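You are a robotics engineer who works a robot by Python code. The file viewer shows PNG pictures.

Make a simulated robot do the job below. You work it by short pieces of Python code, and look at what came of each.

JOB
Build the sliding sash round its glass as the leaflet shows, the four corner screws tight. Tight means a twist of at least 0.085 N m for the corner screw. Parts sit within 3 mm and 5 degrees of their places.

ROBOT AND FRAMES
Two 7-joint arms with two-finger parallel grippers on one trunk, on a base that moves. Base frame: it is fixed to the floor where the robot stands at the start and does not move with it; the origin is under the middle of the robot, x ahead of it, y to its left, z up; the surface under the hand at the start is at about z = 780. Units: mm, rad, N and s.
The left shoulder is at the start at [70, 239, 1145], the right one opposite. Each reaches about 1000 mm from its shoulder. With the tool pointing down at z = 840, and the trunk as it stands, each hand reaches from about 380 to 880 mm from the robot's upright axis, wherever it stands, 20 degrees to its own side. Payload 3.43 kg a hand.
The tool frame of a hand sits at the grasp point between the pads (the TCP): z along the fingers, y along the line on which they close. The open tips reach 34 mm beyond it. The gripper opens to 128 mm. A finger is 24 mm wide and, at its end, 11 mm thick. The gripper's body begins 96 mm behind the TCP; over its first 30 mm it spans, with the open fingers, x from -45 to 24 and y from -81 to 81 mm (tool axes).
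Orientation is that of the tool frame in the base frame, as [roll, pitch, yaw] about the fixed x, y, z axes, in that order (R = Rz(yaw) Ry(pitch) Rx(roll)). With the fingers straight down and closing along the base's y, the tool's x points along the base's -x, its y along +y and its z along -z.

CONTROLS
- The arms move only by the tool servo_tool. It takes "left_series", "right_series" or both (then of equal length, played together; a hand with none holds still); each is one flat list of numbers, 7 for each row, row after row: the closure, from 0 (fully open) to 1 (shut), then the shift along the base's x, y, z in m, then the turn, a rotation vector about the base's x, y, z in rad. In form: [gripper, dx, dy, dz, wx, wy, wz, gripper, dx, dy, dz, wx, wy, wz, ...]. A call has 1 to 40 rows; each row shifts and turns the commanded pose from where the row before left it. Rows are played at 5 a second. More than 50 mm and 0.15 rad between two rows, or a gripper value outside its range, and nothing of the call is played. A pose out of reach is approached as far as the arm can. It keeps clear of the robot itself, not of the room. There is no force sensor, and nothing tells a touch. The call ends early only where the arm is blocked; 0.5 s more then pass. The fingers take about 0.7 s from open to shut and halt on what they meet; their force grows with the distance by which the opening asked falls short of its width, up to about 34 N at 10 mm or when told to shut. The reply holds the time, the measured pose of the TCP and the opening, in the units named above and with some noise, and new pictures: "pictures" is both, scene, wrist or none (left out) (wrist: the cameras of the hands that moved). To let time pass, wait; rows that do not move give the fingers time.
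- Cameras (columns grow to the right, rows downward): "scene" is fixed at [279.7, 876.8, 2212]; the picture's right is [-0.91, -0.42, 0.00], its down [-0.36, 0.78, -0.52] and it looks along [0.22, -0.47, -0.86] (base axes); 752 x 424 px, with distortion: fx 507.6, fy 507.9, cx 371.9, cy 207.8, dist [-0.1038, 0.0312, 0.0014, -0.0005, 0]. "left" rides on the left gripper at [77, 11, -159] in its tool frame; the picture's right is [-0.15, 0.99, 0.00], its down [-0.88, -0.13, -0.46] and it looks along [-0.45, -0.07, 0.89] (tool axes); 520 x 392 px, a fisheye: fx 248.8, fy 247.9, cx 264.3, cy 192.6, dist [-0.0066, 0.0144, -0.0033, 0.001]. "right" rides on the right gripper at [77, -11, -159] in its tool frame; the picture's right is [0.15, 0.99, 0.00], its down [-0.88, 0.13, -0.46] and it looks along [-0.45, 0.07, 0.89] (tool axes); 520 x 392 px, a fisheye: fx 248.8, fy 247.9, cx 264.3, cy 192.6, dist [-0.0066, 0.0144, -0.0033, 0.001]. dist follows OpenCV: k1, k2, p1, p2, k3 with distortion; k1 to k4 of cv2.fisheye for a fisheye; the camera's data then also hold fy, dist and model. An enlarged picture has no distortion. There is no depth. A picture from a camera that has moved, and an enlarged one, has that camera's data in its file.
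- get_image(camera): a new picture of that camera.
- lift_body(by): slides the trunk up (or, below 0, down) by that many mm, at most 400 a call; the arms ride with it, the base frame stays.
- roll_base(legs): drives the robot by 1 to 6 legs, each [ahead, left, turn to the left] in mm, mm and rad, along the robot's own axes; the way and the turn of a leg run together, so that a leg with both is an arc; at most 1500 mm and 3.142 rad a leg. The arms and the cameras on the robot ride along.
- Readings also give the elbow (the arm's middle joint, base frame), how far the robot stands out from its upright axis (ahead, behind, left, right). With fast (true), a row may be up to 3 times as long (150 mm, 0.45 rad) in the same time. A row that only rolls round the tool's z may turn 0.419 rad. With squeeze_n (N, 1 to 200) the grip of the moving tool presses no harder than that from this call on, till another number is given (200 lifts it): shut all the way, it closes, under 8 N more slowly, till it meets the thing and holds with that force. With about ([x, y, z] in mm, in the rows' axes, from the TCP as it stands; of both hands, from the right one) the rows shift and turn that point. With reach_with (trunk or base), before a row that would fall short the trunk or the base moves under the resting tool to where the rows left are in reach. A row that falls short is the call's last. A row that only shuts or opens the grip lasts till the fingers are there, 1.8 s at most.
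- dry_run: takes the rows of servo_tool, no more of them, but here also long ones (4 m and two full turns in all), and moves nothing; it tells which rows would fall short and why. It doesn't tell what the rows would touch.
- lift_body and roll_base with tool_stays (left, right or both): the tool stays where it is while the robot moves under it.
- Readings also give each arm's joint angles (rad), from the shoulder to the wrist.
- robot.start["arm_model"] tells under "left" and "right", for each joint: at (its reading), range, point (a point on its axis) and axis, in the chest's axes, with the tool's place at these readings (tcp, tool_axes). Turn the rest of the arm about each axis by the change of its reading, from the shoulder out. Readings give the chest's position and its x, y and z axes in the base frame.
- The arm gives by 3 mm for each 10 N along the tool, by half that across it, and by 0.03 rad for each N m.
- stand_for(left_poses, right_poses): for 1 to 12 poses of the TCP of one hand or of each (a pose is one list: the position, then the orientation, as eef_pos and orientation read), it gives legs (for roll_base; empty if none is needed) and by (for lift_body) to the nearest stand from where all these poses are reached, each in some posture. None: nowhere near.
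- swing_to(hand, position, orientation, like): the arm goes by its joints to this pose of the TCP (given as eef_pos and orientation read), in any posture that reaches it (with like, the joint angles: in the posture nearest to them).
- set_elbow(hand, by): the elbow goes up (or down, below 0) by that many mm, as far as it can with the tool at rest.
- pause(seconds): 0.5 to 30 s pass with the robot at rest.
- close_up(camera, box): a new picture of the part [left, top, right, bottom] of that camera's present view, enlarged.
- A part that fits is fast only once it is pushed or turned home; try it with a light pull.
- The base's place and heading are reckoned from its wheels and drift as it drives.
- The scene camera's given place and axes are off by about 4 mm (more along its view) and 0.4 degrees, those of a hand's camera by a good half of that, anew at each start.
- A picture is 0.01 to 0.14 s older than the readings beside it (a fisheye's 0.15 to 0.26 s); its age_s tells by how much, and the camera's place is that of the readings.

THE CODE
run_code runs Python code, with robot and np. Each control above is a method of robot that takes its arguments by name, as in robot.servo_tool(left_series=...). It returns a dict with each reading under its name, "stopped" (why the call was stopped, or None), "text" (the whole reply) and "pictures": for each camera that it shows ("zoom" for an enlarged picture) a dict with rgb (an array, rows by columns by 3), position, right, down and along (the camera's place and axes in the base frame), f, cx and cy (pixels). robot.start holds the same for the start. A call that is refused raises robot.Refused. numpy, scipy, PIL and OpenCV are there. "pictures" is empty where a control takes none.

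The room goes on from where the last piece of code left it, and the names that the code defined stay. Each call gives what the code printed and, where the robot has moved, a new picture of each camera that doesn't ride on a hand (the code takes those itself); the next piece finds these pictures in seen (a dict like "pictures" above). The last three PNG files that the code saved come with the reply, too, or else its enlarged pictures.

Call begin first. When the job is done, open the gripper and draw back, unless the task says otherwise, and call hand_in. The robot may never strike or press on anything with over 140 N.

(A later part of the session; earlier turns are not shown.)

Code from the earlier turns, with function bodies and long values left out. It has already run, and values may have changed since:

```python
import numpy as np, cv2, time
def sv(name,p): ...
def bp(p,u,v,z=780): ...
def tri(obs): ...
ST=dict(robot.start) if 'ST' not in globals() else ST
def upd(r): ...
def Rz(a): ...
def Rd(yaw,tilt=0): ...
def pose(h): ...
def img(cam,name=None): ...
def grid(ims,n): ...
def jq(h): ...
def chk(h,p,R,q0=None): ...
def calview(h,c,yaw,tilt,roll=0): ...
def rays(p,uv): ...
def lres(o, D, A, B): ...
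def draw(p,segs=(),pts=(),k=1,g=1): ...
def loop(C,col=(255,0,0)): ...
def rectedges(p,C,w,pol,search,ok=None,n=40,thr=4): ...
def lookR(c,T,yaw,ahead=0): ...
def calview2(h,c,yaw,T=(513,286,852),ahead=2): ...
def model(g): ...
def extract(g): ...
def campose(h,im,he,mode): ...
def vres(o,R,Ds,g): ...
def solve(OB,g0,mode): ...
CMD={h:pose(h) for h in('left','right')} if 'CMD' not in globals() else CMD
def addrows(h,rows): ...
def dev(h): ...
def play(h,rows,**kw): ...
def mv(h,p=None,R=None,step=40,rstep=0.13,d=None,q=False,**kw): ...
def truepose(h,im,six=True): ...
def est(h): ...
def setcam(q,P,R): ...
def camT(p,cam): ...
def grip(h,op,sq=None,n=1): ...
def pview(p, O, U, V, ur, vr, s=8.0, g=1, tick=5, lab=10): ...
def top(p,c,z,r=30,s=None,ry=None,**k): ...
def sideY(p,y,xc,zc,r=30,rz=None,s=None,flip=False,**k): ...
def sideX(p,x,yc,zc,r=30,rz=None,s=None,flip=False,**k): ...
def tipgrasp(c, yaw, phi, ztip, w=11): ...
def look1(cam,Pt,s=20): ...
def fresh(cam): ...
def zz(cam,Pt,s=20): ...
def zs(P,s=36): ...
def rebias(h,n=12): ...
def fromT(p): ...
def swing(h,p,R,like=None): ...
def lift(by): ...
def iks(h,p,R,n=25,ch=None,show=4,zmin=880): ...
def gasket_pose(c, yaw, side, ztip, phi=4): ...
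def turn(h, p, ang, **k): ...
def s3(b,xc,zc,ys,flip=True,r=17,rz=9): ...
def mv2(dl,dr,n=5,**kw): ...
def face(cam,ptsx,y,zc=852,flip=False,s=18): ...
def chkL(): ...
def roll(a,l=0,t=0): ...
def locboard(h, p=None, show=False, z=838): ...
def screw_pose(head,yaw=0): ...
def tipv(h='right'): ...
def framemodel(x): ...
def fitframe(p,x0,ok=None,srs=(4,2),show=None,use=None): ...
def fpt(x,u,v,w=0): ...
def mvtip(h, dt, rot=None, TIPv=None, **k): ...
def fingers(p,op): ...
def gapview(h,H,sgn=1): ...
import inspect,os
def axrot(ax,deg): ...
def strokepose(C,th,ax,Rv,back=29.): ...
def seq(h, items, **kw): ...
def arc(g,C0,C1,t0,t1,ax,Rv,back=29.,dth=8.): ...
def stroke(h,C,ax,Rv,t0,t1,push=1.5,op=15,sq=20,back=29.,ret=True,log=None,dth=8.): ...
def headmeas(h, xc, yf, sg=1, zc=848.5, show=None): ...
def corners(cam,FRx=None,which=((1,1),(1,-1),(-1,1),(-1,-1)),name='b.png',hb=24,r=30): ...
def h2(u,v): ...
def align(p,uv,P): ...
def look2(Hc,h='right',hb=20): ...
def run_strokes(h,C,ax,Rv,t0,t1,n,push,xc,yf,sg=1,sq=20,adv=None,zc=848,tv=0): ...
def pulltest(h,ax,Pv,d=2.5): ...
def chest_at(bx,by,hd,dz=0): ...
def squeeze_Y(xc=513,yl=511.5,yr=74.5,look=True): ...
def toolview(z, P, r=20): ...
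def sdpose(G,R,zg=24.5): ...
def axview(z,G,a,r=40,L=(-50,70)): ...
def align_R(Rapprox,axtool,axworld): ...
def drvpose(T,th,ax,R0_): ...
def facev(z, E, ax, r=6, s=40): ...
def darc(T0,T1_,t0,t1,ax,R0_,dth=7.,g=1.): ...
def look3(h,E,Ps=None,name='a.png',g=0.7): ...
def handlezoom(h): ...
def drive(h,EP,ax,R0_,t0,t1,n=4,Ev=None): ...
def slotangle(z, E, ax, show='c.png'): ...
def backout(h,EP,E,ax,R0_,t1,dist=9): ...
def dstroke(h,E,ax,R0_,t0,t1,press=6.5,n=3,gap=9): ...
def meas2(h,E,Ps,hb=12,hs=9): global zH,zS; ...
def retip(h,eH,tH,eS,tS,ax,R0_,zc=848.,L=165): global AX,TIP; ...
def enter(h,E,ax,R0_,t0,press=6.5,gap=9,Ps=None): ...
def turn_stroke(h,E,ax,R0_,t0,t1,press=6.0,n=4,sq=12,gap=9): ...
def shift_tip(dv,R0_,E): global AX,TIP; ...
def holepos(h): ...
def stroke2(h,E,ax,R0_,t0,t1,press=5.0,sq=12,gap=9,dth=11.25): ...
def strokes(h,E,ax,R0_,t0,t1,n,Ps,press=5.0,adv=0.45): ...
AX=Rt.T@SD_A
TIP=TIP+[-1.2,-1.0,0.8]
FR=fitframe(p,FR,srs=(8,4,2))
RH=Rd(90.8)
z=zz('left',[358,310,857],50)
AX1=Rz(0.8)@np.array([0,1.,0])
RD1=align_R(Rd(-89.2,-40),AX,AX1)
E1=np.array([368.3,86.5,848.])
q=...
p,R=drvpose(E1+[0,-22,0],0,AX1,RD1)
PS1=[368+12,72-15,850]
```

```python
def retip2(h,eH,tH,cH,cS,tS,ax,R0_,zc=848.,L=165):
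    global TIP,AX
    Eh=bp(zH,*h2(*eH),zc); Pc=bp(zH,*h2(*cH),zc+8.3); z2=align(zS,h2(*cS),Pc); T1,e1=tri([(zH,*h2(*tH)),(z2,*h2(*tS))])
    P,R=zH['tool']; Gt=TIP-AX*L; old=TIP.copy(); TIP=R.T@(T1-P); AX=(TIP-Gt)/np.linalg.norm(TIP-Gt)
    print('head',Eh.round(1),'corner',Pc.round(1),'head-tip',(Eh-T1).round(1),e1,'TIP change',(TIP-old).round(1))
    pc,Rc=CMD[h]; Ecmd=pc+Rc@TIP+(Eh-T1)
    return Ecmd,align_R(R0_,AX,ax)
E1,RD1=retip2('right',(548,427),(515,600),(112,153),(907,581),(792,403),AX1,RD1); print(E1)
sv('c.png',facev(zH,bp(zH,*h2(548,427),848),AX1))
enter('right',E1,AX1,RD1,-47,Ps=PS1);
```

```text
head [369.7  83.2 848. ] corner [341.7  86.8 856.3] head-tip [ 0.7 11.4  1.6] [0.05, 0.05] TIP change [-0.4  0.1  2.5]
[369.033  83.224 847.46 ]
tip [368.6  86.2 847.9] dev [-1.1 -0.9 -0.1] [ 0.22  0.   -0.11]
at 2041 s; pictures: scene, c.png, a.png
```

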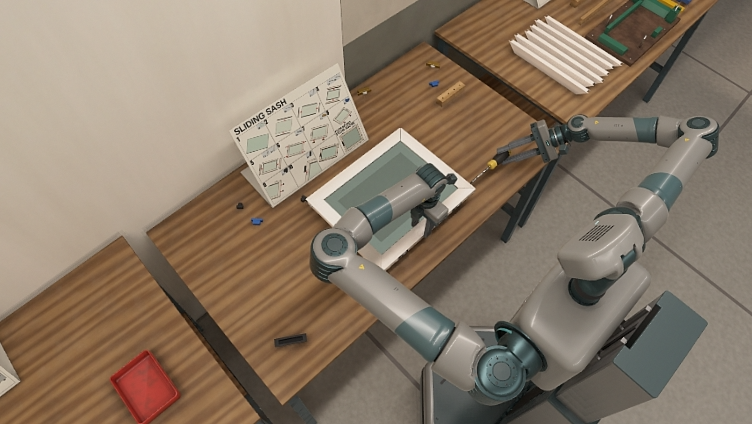

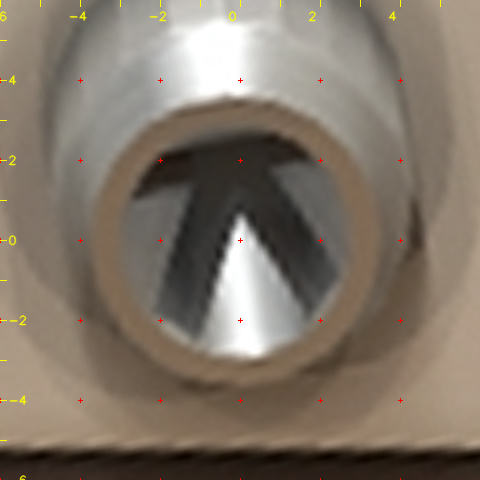

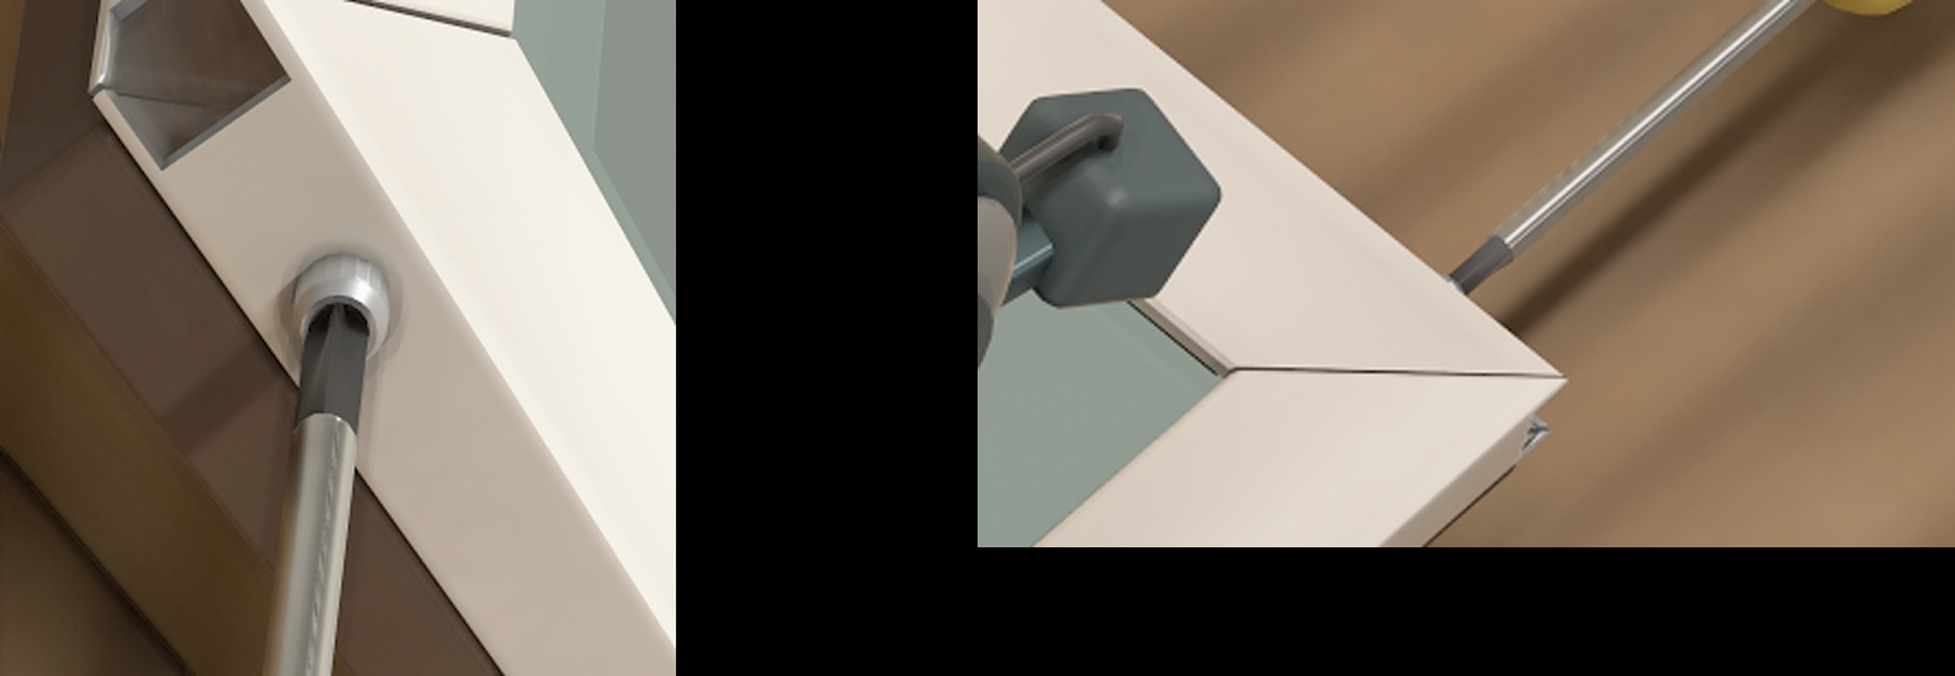

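```python
st=stroke2('right',E1,AX1,RD1,-47,43,press=6.0)
```

```text
right opening 32.8
twist0 0.03 [(-36, -0.26, 32.8, -3.7), (-24, -0.24, 32.8, -1.8), (-13, -0.39, 32.8, -1.6), (-2, -0.29, 32.8, -2.4), (9, 0.02, 32.8, -2.8), (20, -0.13, 32.8, -2.0), (32, -0.09, 32.8, -2.9), (43, -0.4, 32.8, -2.4)] 
right opening 32.4
at 2060 s; pictures: scene, b.png, a.png
```

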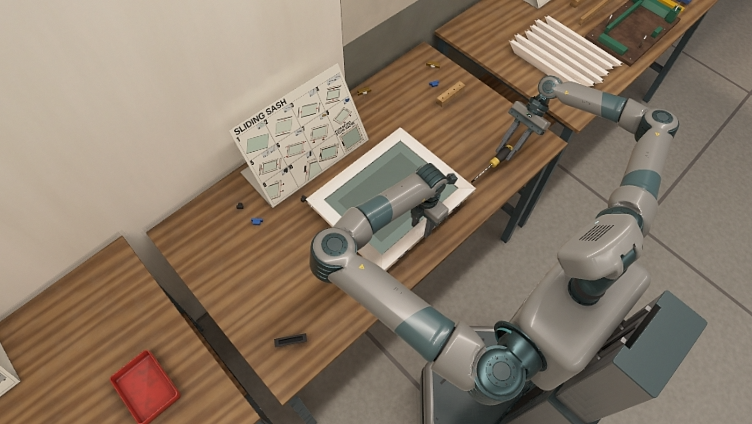

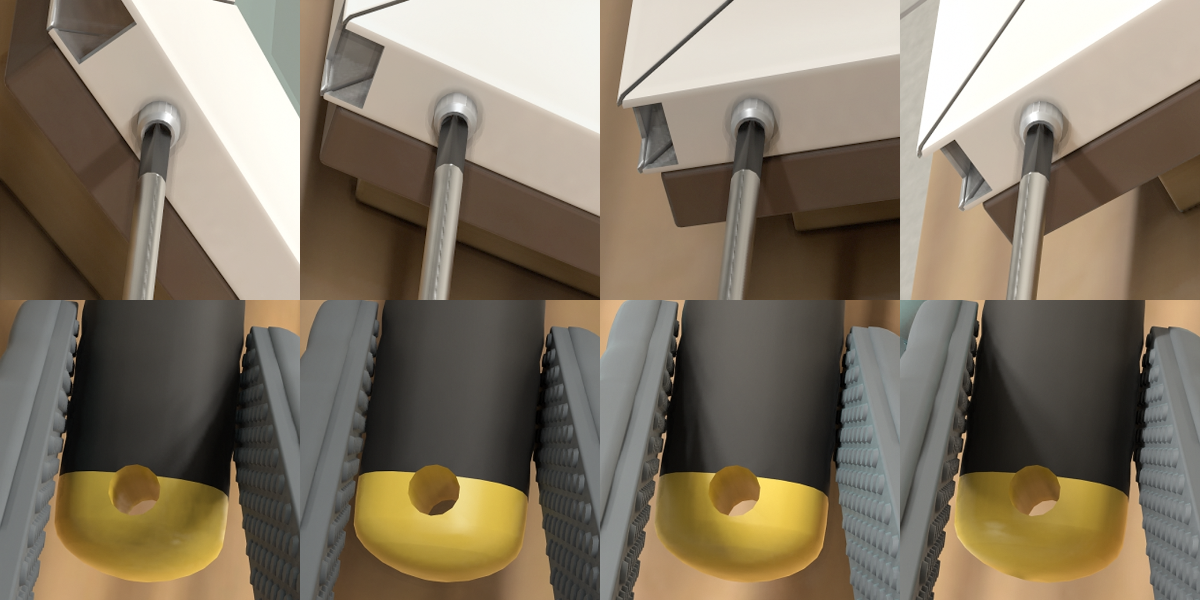

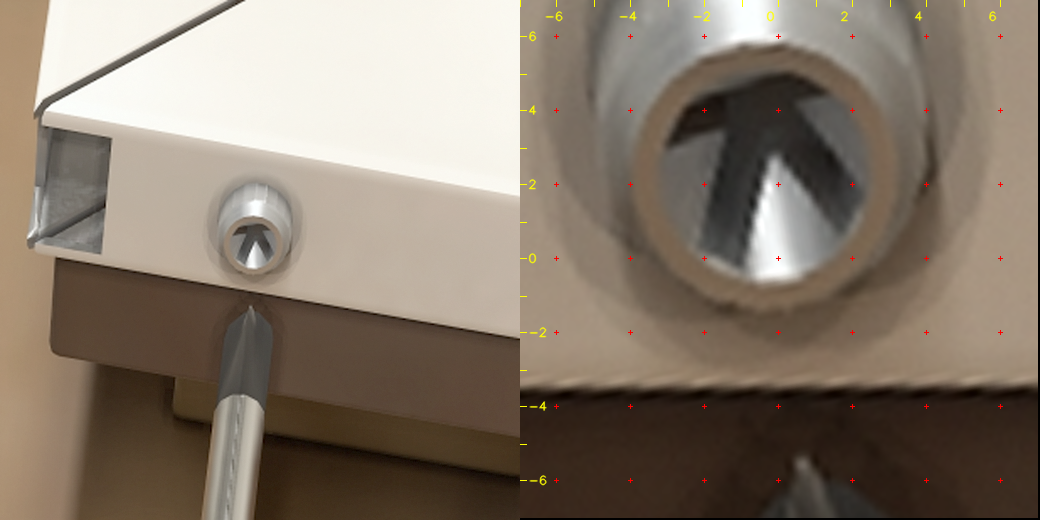

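```python
E1=E1+AX1*1.3+[0,0,-0.5]
E1,st=strokes('right',E1,AX1,RD1,-47,43,3,PS1,press=5.5); print(st,dev('left'))
```

```text
tip [369.2  87.  848.2] dev [-0.8 -1.5  1.5] [ 0.12  0.06 -0.28]
right opening 32.7
twist0 -0.07 [(-36, 0.1, 32.7, -2.9), (-24, -0.17, 32.7, -3.1), (-13, -0.02, 32.7, -3.2), (-2, -0.17, 33.0, -1.8), (9, -0.31, 33.8, -2.7)] STALL
right opening 33.4
True (array([ 2.733,  1.946, -1.7  ]), array([ 0.172, -0.031, -0.153]))
at 2079 s; pictures: scene, b.png, a.png
```

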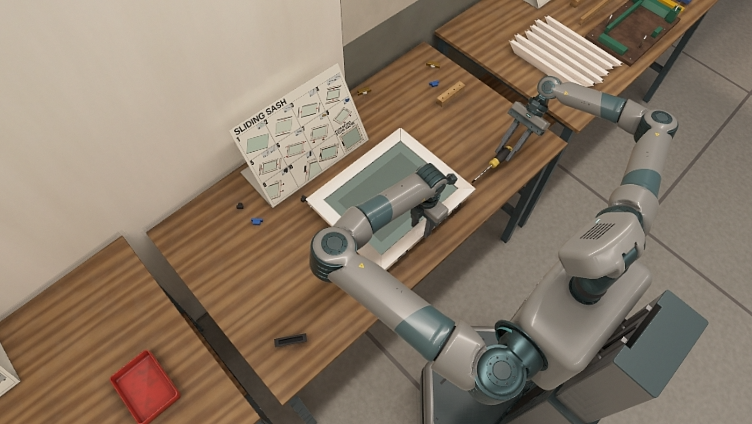

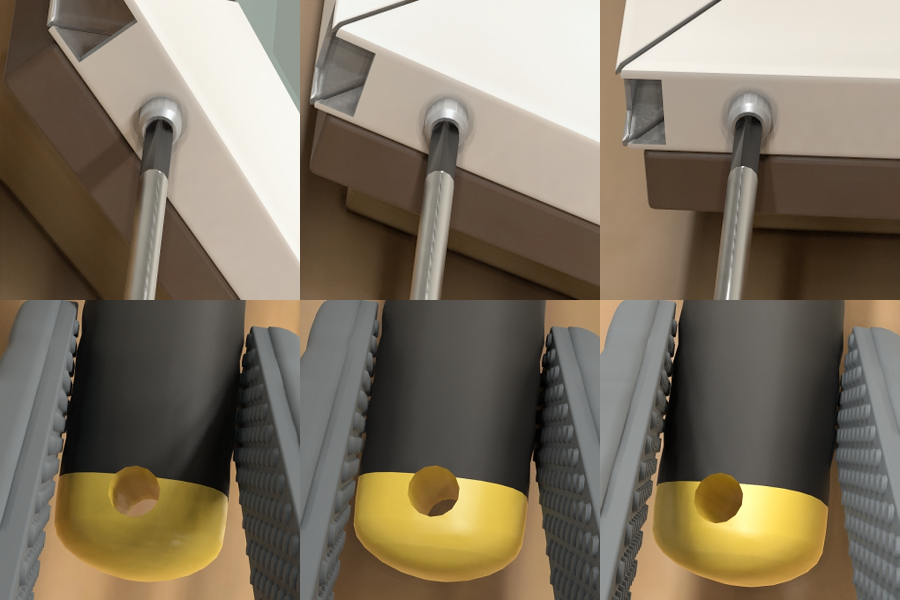

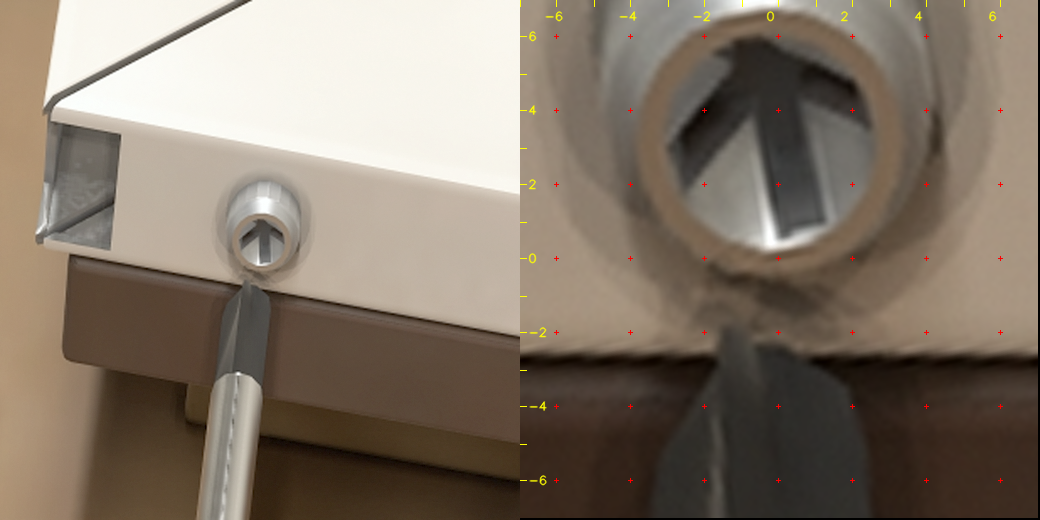

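```python
mv('right',d=-AX1*4); robot.pause(seconds=0.6); meas2('right',E1,PS1,hb=14)
```

```text
right cmd [ 370.7 -110.8  867.1] dev [-0.7  2.6 -0.4] [-0.01  0.16  0.08] op 33.4
model tip [368.6  73.1 846.7]
at 2080 s; pictures: scene, a.png, b.png
```

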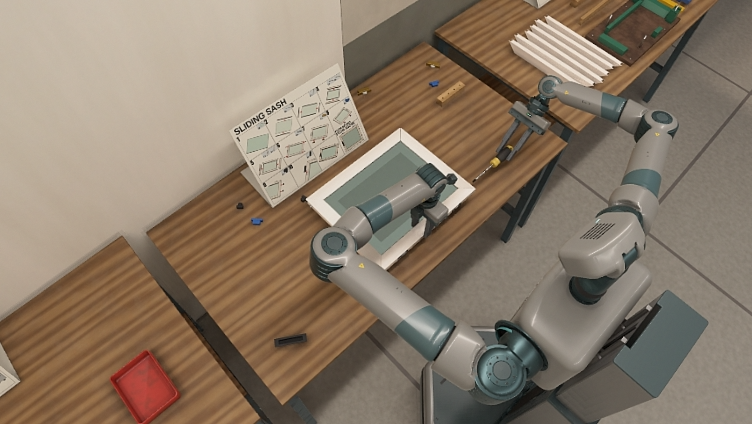

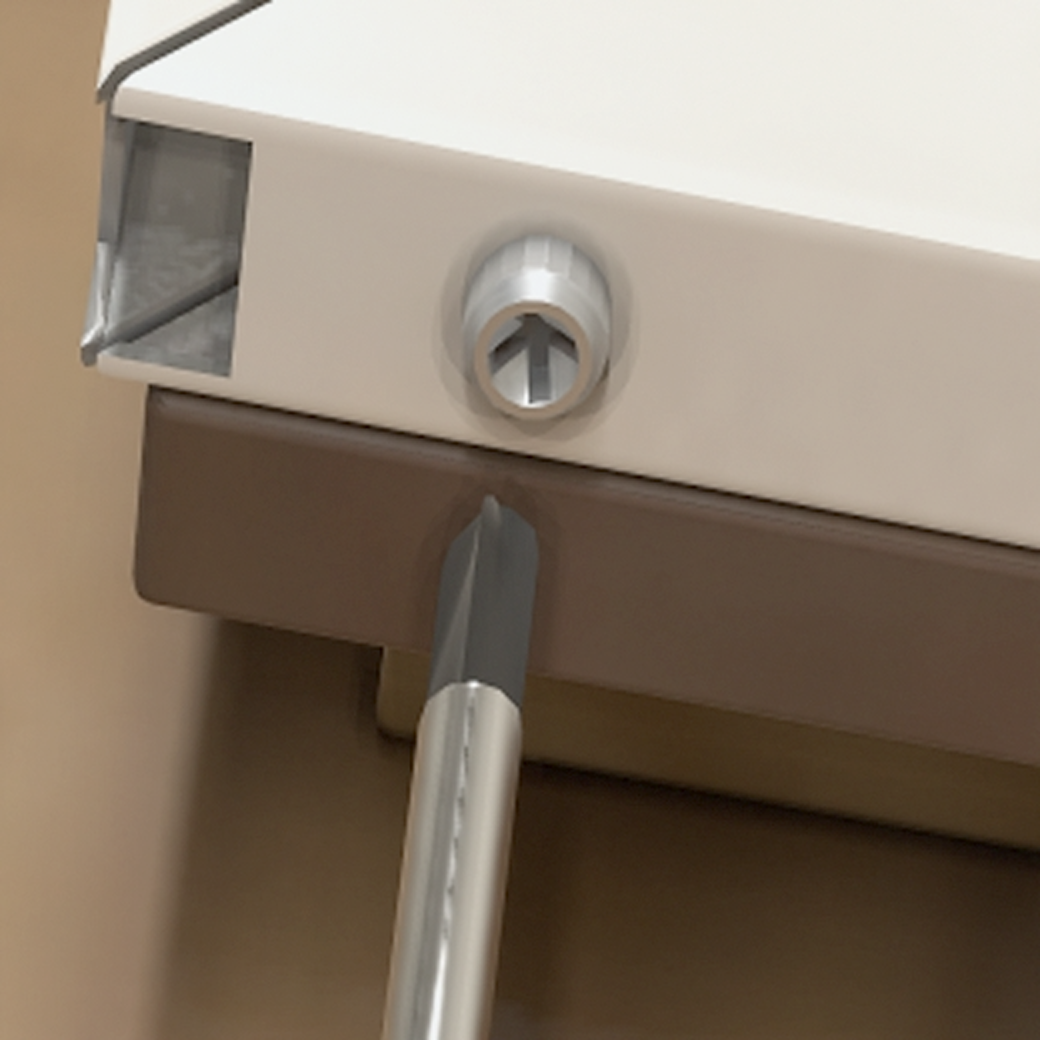

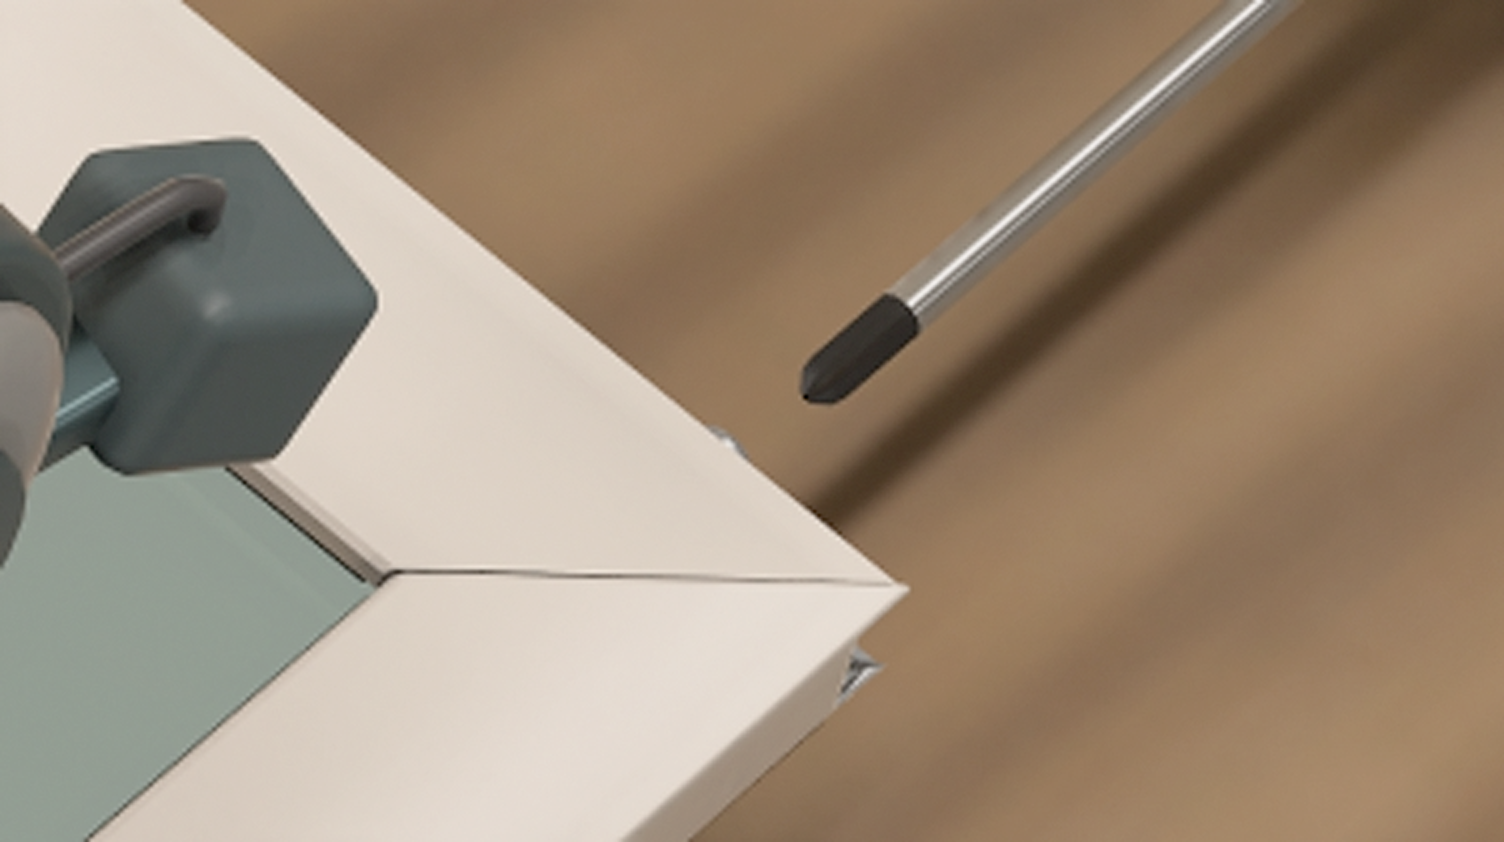

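```python
E1,RD1=retip2('right',(534,360),(494,511),(97,88),(908,587),(810,393),AX1,RD1,zc=848.7); print(E1)
enter('right',E1+[0,0,-0.3],AX1,RD1,-5,Ps=PS1); os.rename('a.png','c.png')
def pull(h,E,ax,R0_,t0,t1,press=5.5,sq=14,dth=6):
    EP=E+ax*press
    mv(h,*drvpose(EP,t0,ax,R0_),step=1.5,q=True); grip(h,0,sq=sq)
    ths=np.linspace(t0,t1,int(np.ceil((t1-t0)/dth))+1); ims=[]; hs=[]; out=[]
    for i in range(len(ths)):
        if i: seq(h,darc(EP,EP,ths[i-1],ths[i],ax,R0_,dth=3))
        upd(robot.pause(seconds=0.5)); d=dev(h); out.append((round(ths[i]),round(float(d[1]@ax),2),ST[h+'_opening'],round(float(d[0]@ax),1)))
        ims.append(cv2.resize(draw(zz(h,EP-ax*8,10),g=0.7),(280,280))); hs.append(cv2.resize(holepos(h)['rgb'],(280,280)))
    seq(h,darc(EP,EP,t1,t1-2.5,ax,R0_)); upd(robot.pause(seconds=0.5)); print(out,'after unwinding %.2f'%(dev(h)[1]@ax))
    sv('b.png',grid(ims+hs,len(ims)))
    mv(h,*drvpose(E+ax*2,t1-2.5,ax,R0_),q=True); grip(h,0,sq=30)
    z=backout(h,EP,E,ax,R0_,t1-2.5,10)
    sv('a.png',grid([draw(z,g=.7),facev(z,E,ax,r=7,s=37)],2))
pull('right',E1+[0,0,-0.3],AX1,RD1,-5,19)
```

```text
head [369.2  85.8 848.7] corner [341.2  89.  857. ] head-tip [ 1.4 13.2 -1. ] [0.14, 0.14] TIP change [ 1.5 -0.8 -2.6]
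[369.814  84.214 848.947]
tip [368.5  87.7 849.8] dev [-1.7 -0.1  1. ] [0.23 0.31 0.05]
right opening 33.6
[(-5, 0.68, 33.6, -1.8), (1, 0.14, 33.6, -1.3), (7, -0.03, 33.6, -1.6), (13, -0.33, 33.6, -2.2), (19, -0.38, 33.1, -1.6)] after unwinding 0.19
right opening 32.9
at 2096 s; pictures: scene, c.png, b.png, a.png
```

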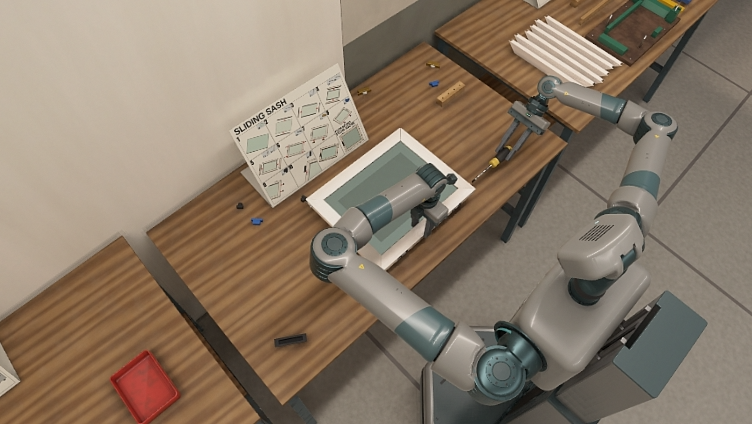

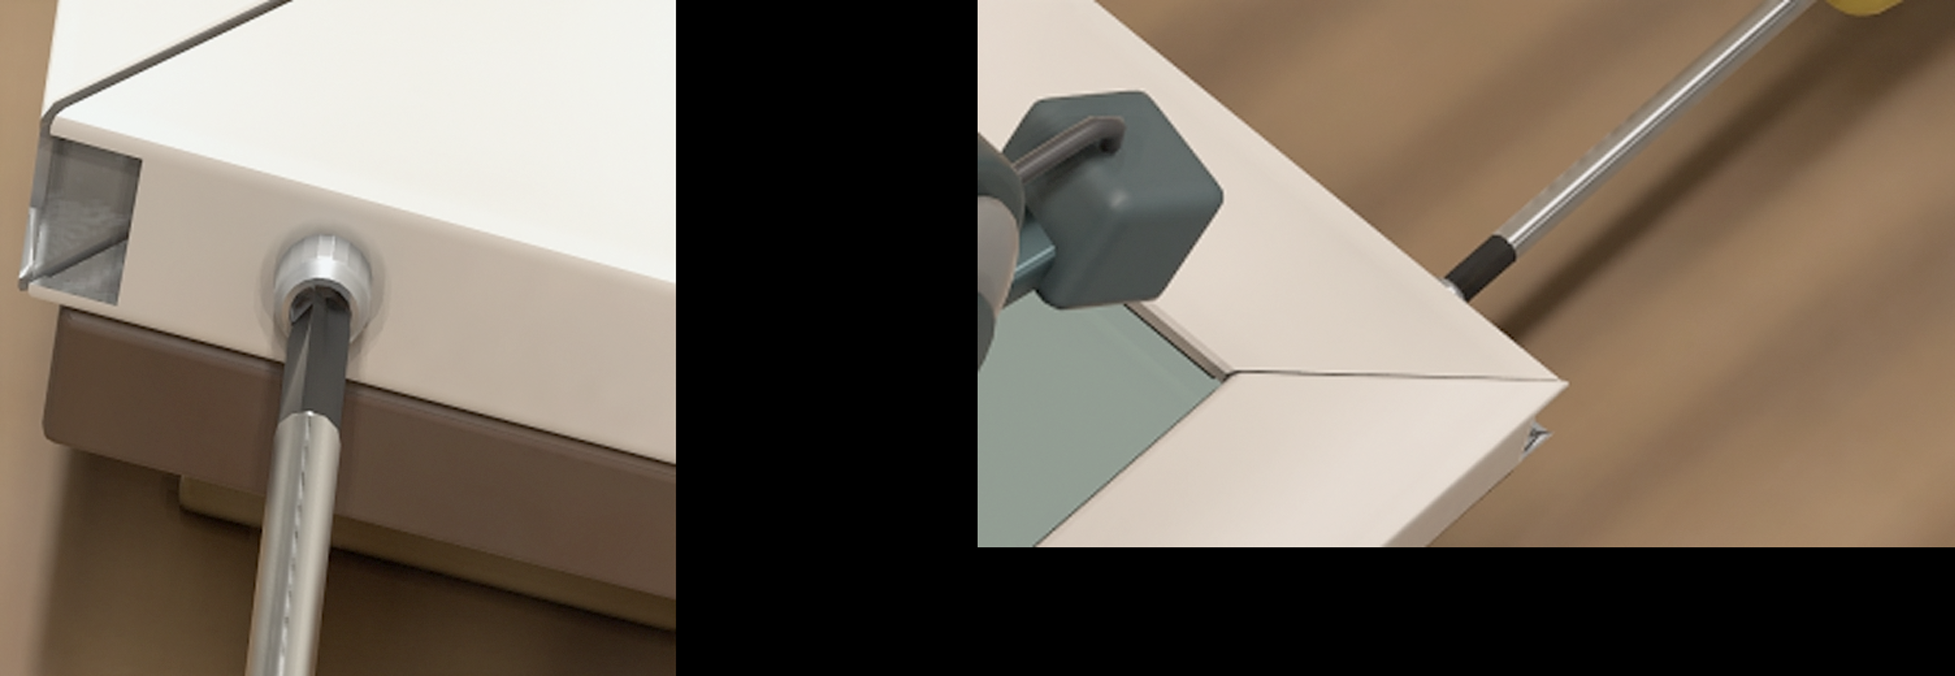

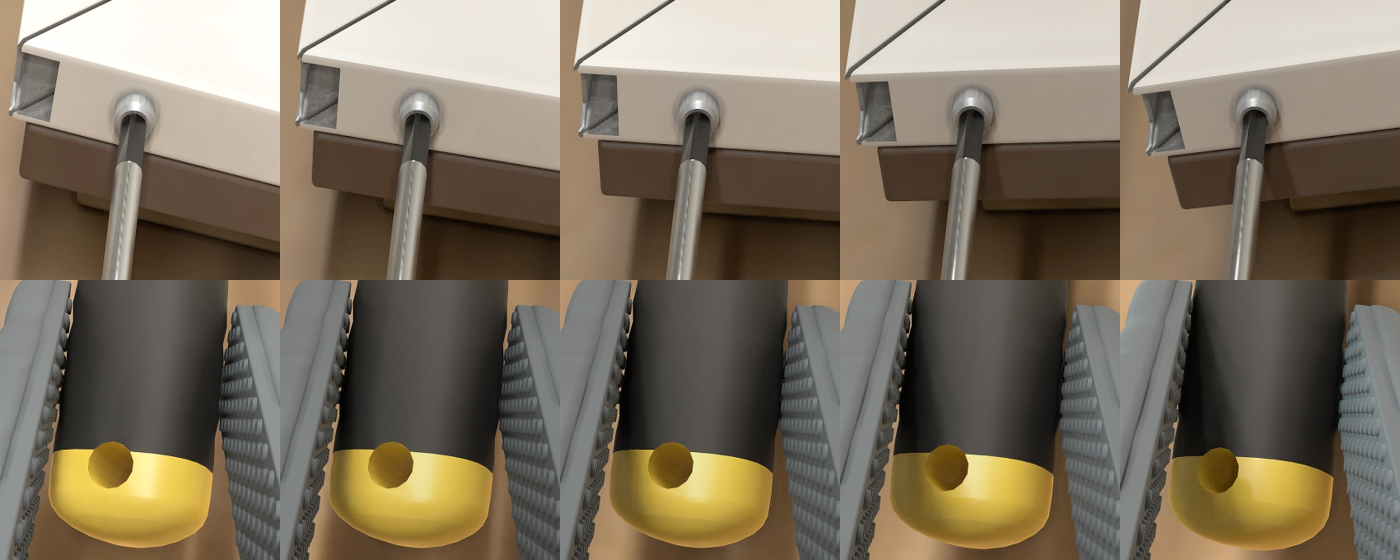

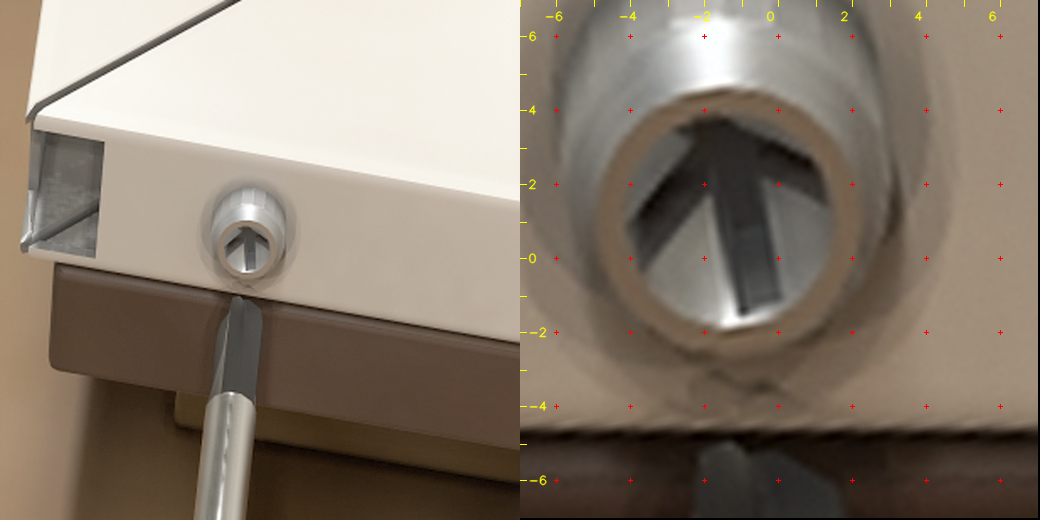

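```python
mv('right',d=[0,-25,0]); mv('right',d=[0,-10,110])
grip('left',58); mv('left',d=[0,0,50]); mv('left',[360,400,1040],Rd(40)); mv('left',[360,440,1080],Rd(0))
roll(172,-130)
CMD['left']=pose('left'); CMD['right']=pose('right'); print(CMD['left'][0],CMD['right'][0])
mv('left',[540,320,1080],Rd(0)); robot.pause(seconds=0.6)
p=img('left'); FR=fitframe(p,FR,srs=(8,4,2))
corners('left')
```

```text
right cmd [ 371.3 -132.3  869.1] dev [-1.7  2.4  1. ] [ 0.27  0.16 -0.28] op 32.9
right cmd [ 371.3 -142.3  979.1] dev [-1.4  0.6 -0.5] [ 0.21  0.21 -0.36] op 32.9
left opening 57.5
left cmd [355.4 320.  938.3] dev [ 3.   0.8 -0.9] [ 0.11  0.09 -0.1 ] op 57.5
left cmd [ 360.  400. 1040.] dev [ 2.2  0.1 -1.5] [-0.22  0.12  0.2 ] op 57.5
left cmd [ 360.  440. 1080.] dev [ 2.8  2.  -0.9] [-0.15  0.46 -0.15] op 57.5
left dev [ 5.37  0.86 -0.4 ] [-0.09  0.46  0.14]
right dev [ 5.03 -0.71  0.85] [ 0.21  0.16 -0.17]
base [ 22.4 219.1   0. ] 0.63
[ 533.602  317.745 1079.6  ] [ 544.604 -266.105  979.9  ]
left cmd [ 540.  320. 1080.] dev [ 1.1 -1.7 -1.5] [ 0.09 -0.11  0.25] op 57.5
frame [506.41 301.64   0.54 857.15] [(1, 0, 15), (1, 1, 21), (1, 2, 11), (1, 3, 25)] 0.14
at 2106 s; pictures: scene, b.png
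```

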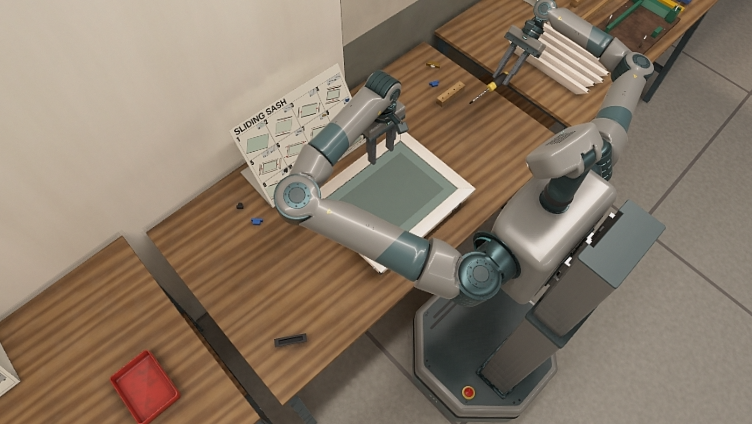

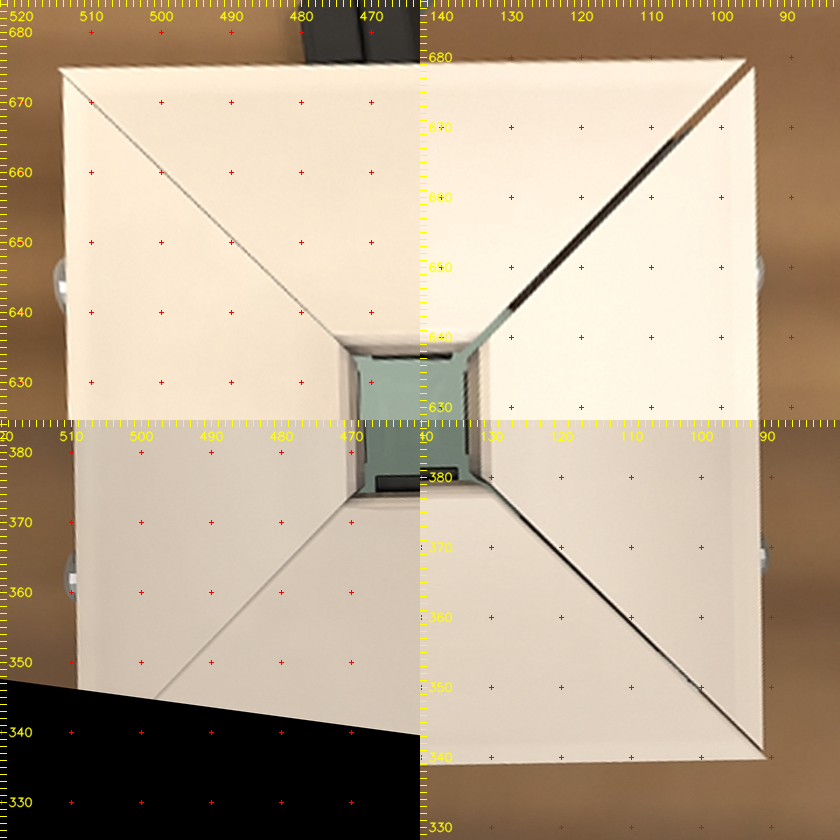

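```python
RH=Rd(90.7); grip('left',56)
mv('left',[640,320,980],Rd(50)); mv('left',[656.5,320,930],RH); mv('left',[656.5,320,898],RH); robot.pause(seconds=0.6)
z=zz('left',[657,310,857],50)
sv('a.png',top(z,[657,310],857,r=40,s=9,tick=1)); print(est('left')[0],z['position'],jq('left'))
```

```text
left opening 56.0
left cmd [640. 320. 980.] dev [-0.8 -0.  -0.7] [ 0.03 -0.14 -0.  ] op 56.0
left cmd [656.5 320.  930. ] dev [ 1.5 -1.3 -1.2] [0.06 0.15 0.03] op 56.0
left cmd [656.5 320.  898. ] dev [ 1.6 -2.2 -1.2] [0.06 0.03 0.03] op 56.0
[657.511 318.63  897.256] [ 649.969  241.46  1058.318] [ 1.588  0.431 -1.627  1.611 -1.559  1.52  -0.396]
at 2112 s; pictures: scene, a.png
```

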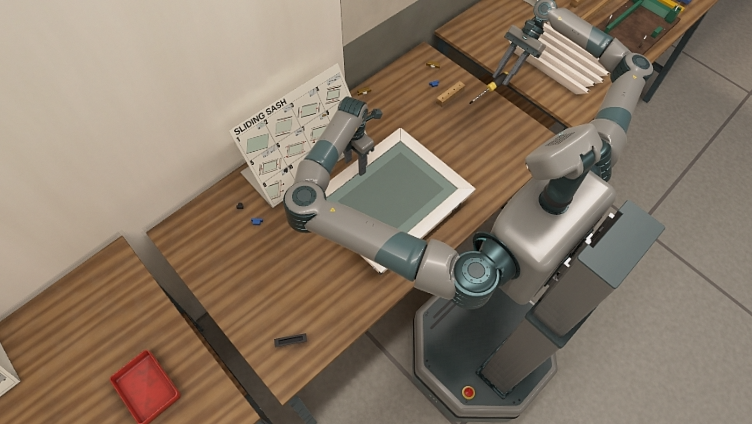

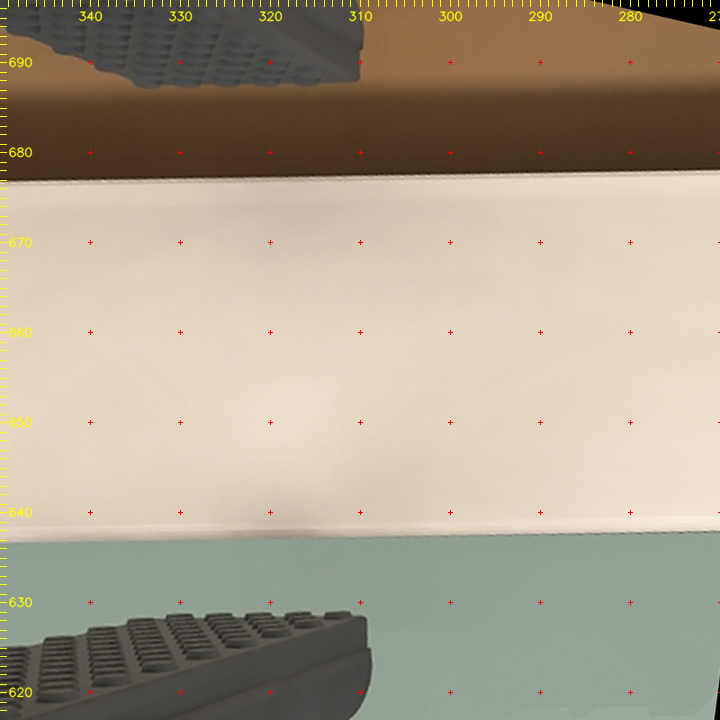

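```python
mv('left',[655.6,320,888.8],Rd(90.9)); grip('left',0,sq=20); print(dev('left'))
AX2=Rz(0.9)@np.array([0,1.,0]); RD2=align_R(Rd(-89.1,-40),AX,AX2); E2=np.array([651.5,88.5,848.])
q=jq('right')
for th in(0,25,40,47,0,-25,-50): print(th,end=' '); q=chk('right',*drvpose(E2,th,AX2,RD2),q)
p,R=drvpose(E2+[0,-22,0],0,AX2,RD2); mv('right',p+[0,0,60],R); mv('right',p,R); mv('right',d=[0,6,0]); robot.pause(seconds=0.6)
S0=img('scene'); PS2=[655+12,72-15,850]
meas2('right',E2,PS2,hb=15,hs=11)
```

```text
left cmd [655.6 320.  888.8] dev [ 1.2 -2.1 -1.2] [ 0.06  0.03 -0.28] op 56.0
left opening 39.8
(array([ 1.563, -2.485, -1.3  ]), array([ 0.055,  0.149, -0.282]))
0 [ 1.096  0.996 -1.092  1.496 -1.194  1.339 -1.193] err 0.0 elbow [ 338. -361. 1041.] wrist [ 655. -243. 1050.]
25 [ 1.205  0.79  -1.171  1.087 -1.077  1.728 -1.095] err 0.0 elbow [ 407. -299. 1042.] wrist [ 740. -242. 1032.]
40 [ 1.25   0.631 -1.22   0.747 -1.039  1.968 -1.081] err 0.0 elbow [ 449. -243. 1041.] wrist [ 785. -241. 1004.]
47 [ 1.433  0.523 -1.933  0.512 -0.515  1.977 -1.256] err 0.0 elbow [ 481. -202. 1081.] wrist [ 803. -241.  987.]
0 [ 1.531  1.028 -1.773  1.496 -0.882  1.089 -1.349] err 0.0 elbow [ 350. -368. 1129.] wrist [ 655. -243. 1050.]
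-25 [ 1.467  1.201 -1.751  1.784 -1.083  0.661 -1.473] err 0.0 elbow [ 286. -406. 1120.] wrist [ 570. -245. 1030.]
-50 [ 1.28   1.303 -1.703  1.939 -1.175  0.206 -1.763] err 0.0 elbow [ 240. -423. 1100.] wrist [ 501. -246.  977.]
right cmd [ 653.2 -115.   928.4] dev [ 0.8  1.3 -2.1] [-0.08  0.11 -0.07] op 32.9
right cmd [ 653.2 -115.   868.4] dev [ 1.   1.  -0.1] [-0.08  0.07  0.  ] op 32.9
right cmd [ 653.2 -109.   868.4] dev [-0.3  1.3 -1.2] [-0.08  0.07  0.  ] op 32.9
model tip [651.3  73.3 847.1]
at 2118 s; pictures: scene, a.png, b.png
```

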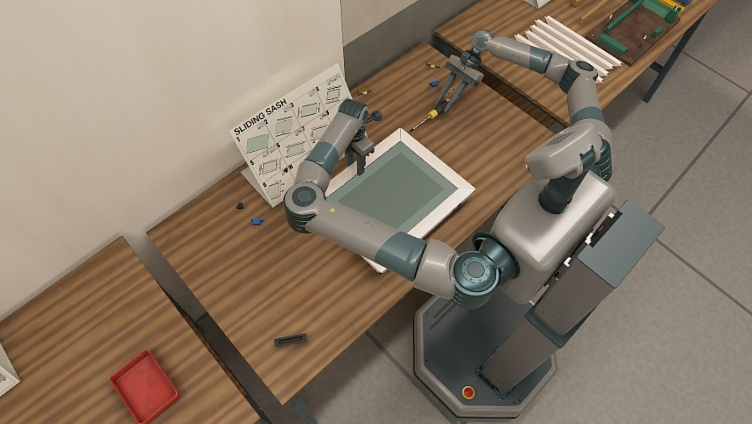

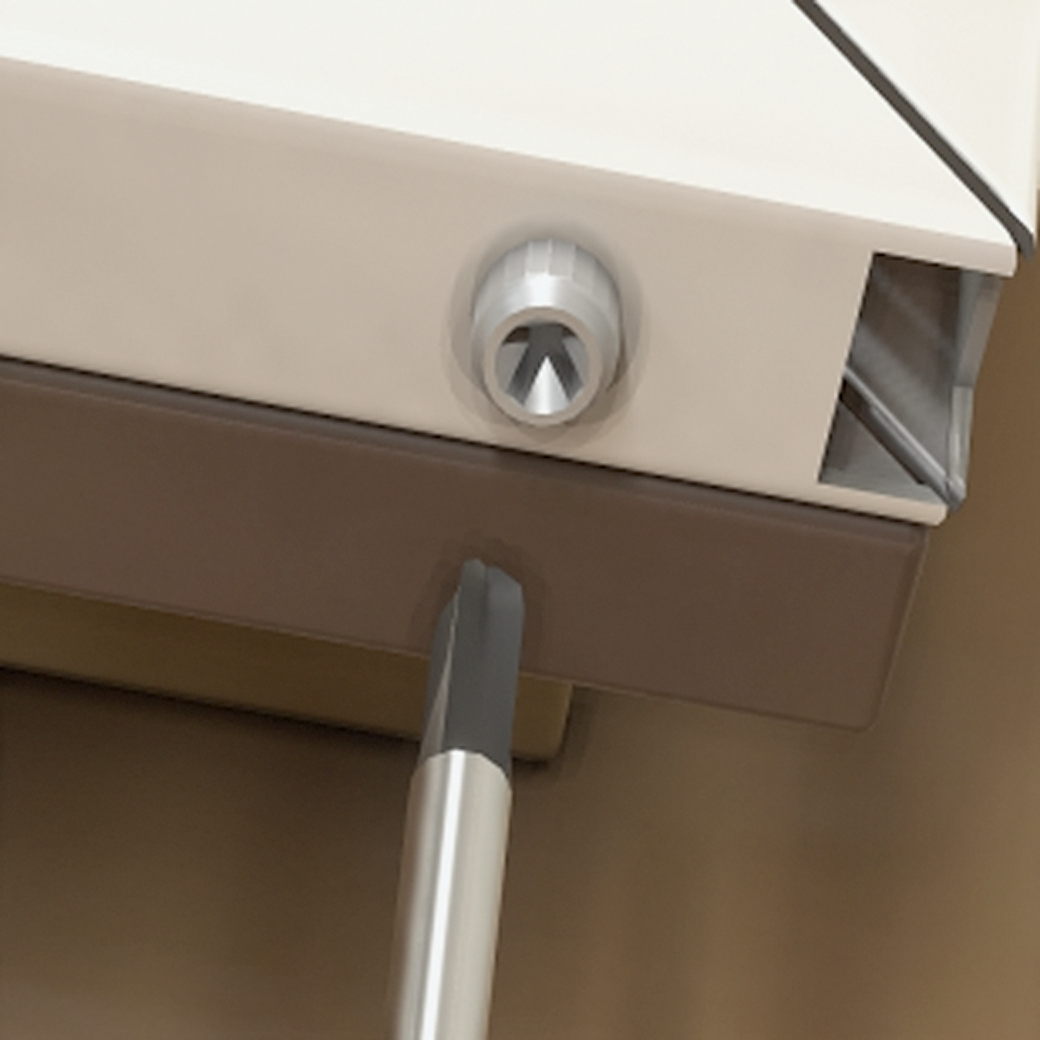

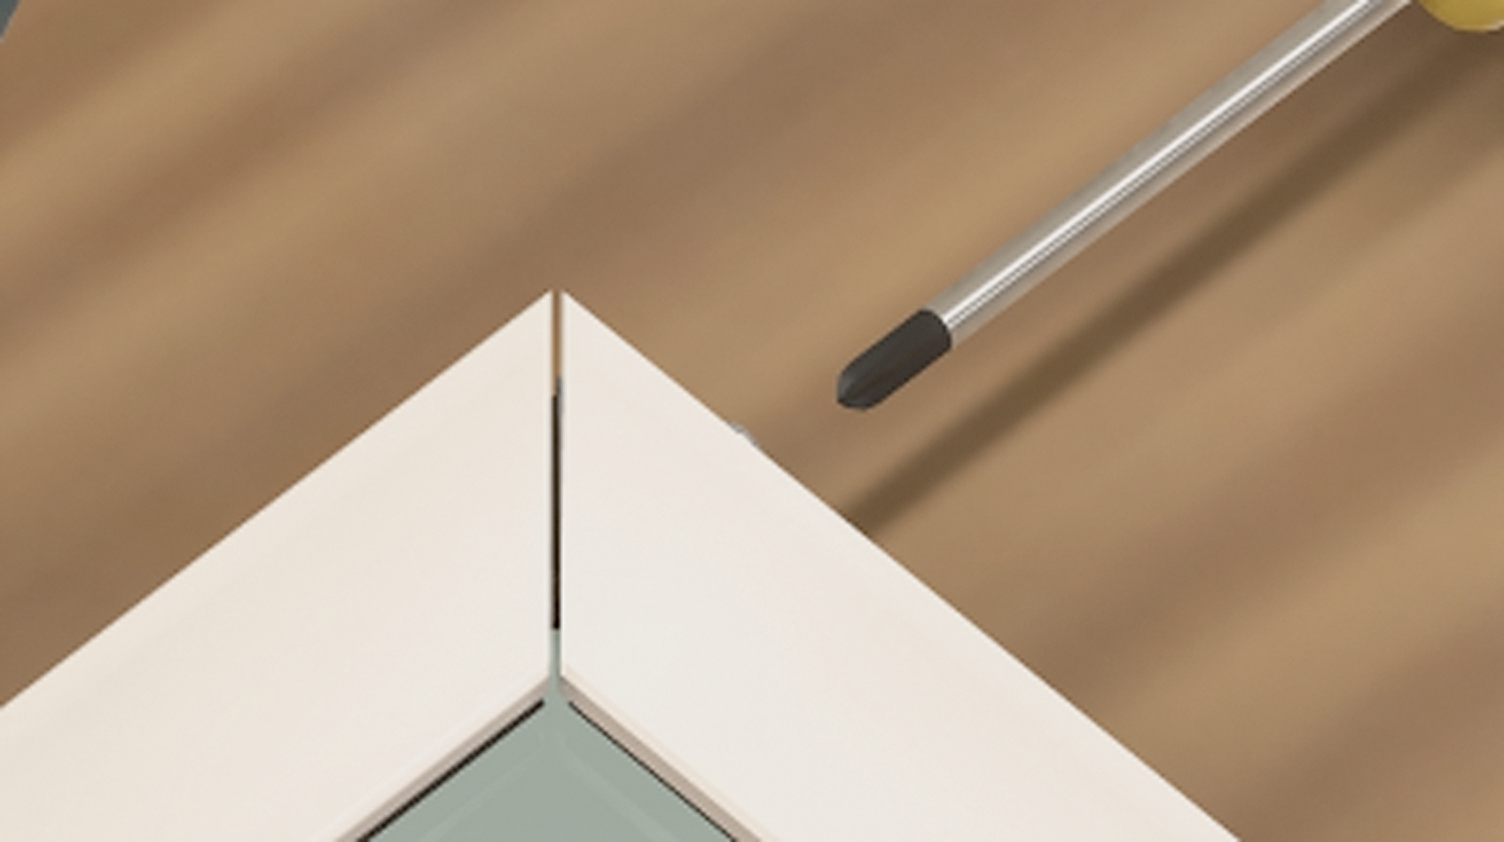

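```python
E2,RD2=retip2('right',(543,365),(485,573),(1015,246),(563,290),(846,399),AX2,RD2); print(E2)
sv('c.png',facev(zH,bp(zH,*h2(543,365),848),AX2))
enter('right',E2,AX2,RD2,-19,Ps=PS2);
```

```text
head [651.7  89.  848. ] corner [678.3  94.  856.3] head-tip [ 2.  13.9  2. ] [0.23, 0.23] TIP change [ 0.7 -1.6  2. ]
[651.923  88.248 848.924]
tip [652.5  91.6 848.3] dev [ 0.3 -0.2 -0.6] [-0.1   0.03 -0.17]
at 2122 s; pictures: scene, c.png, a.png
```

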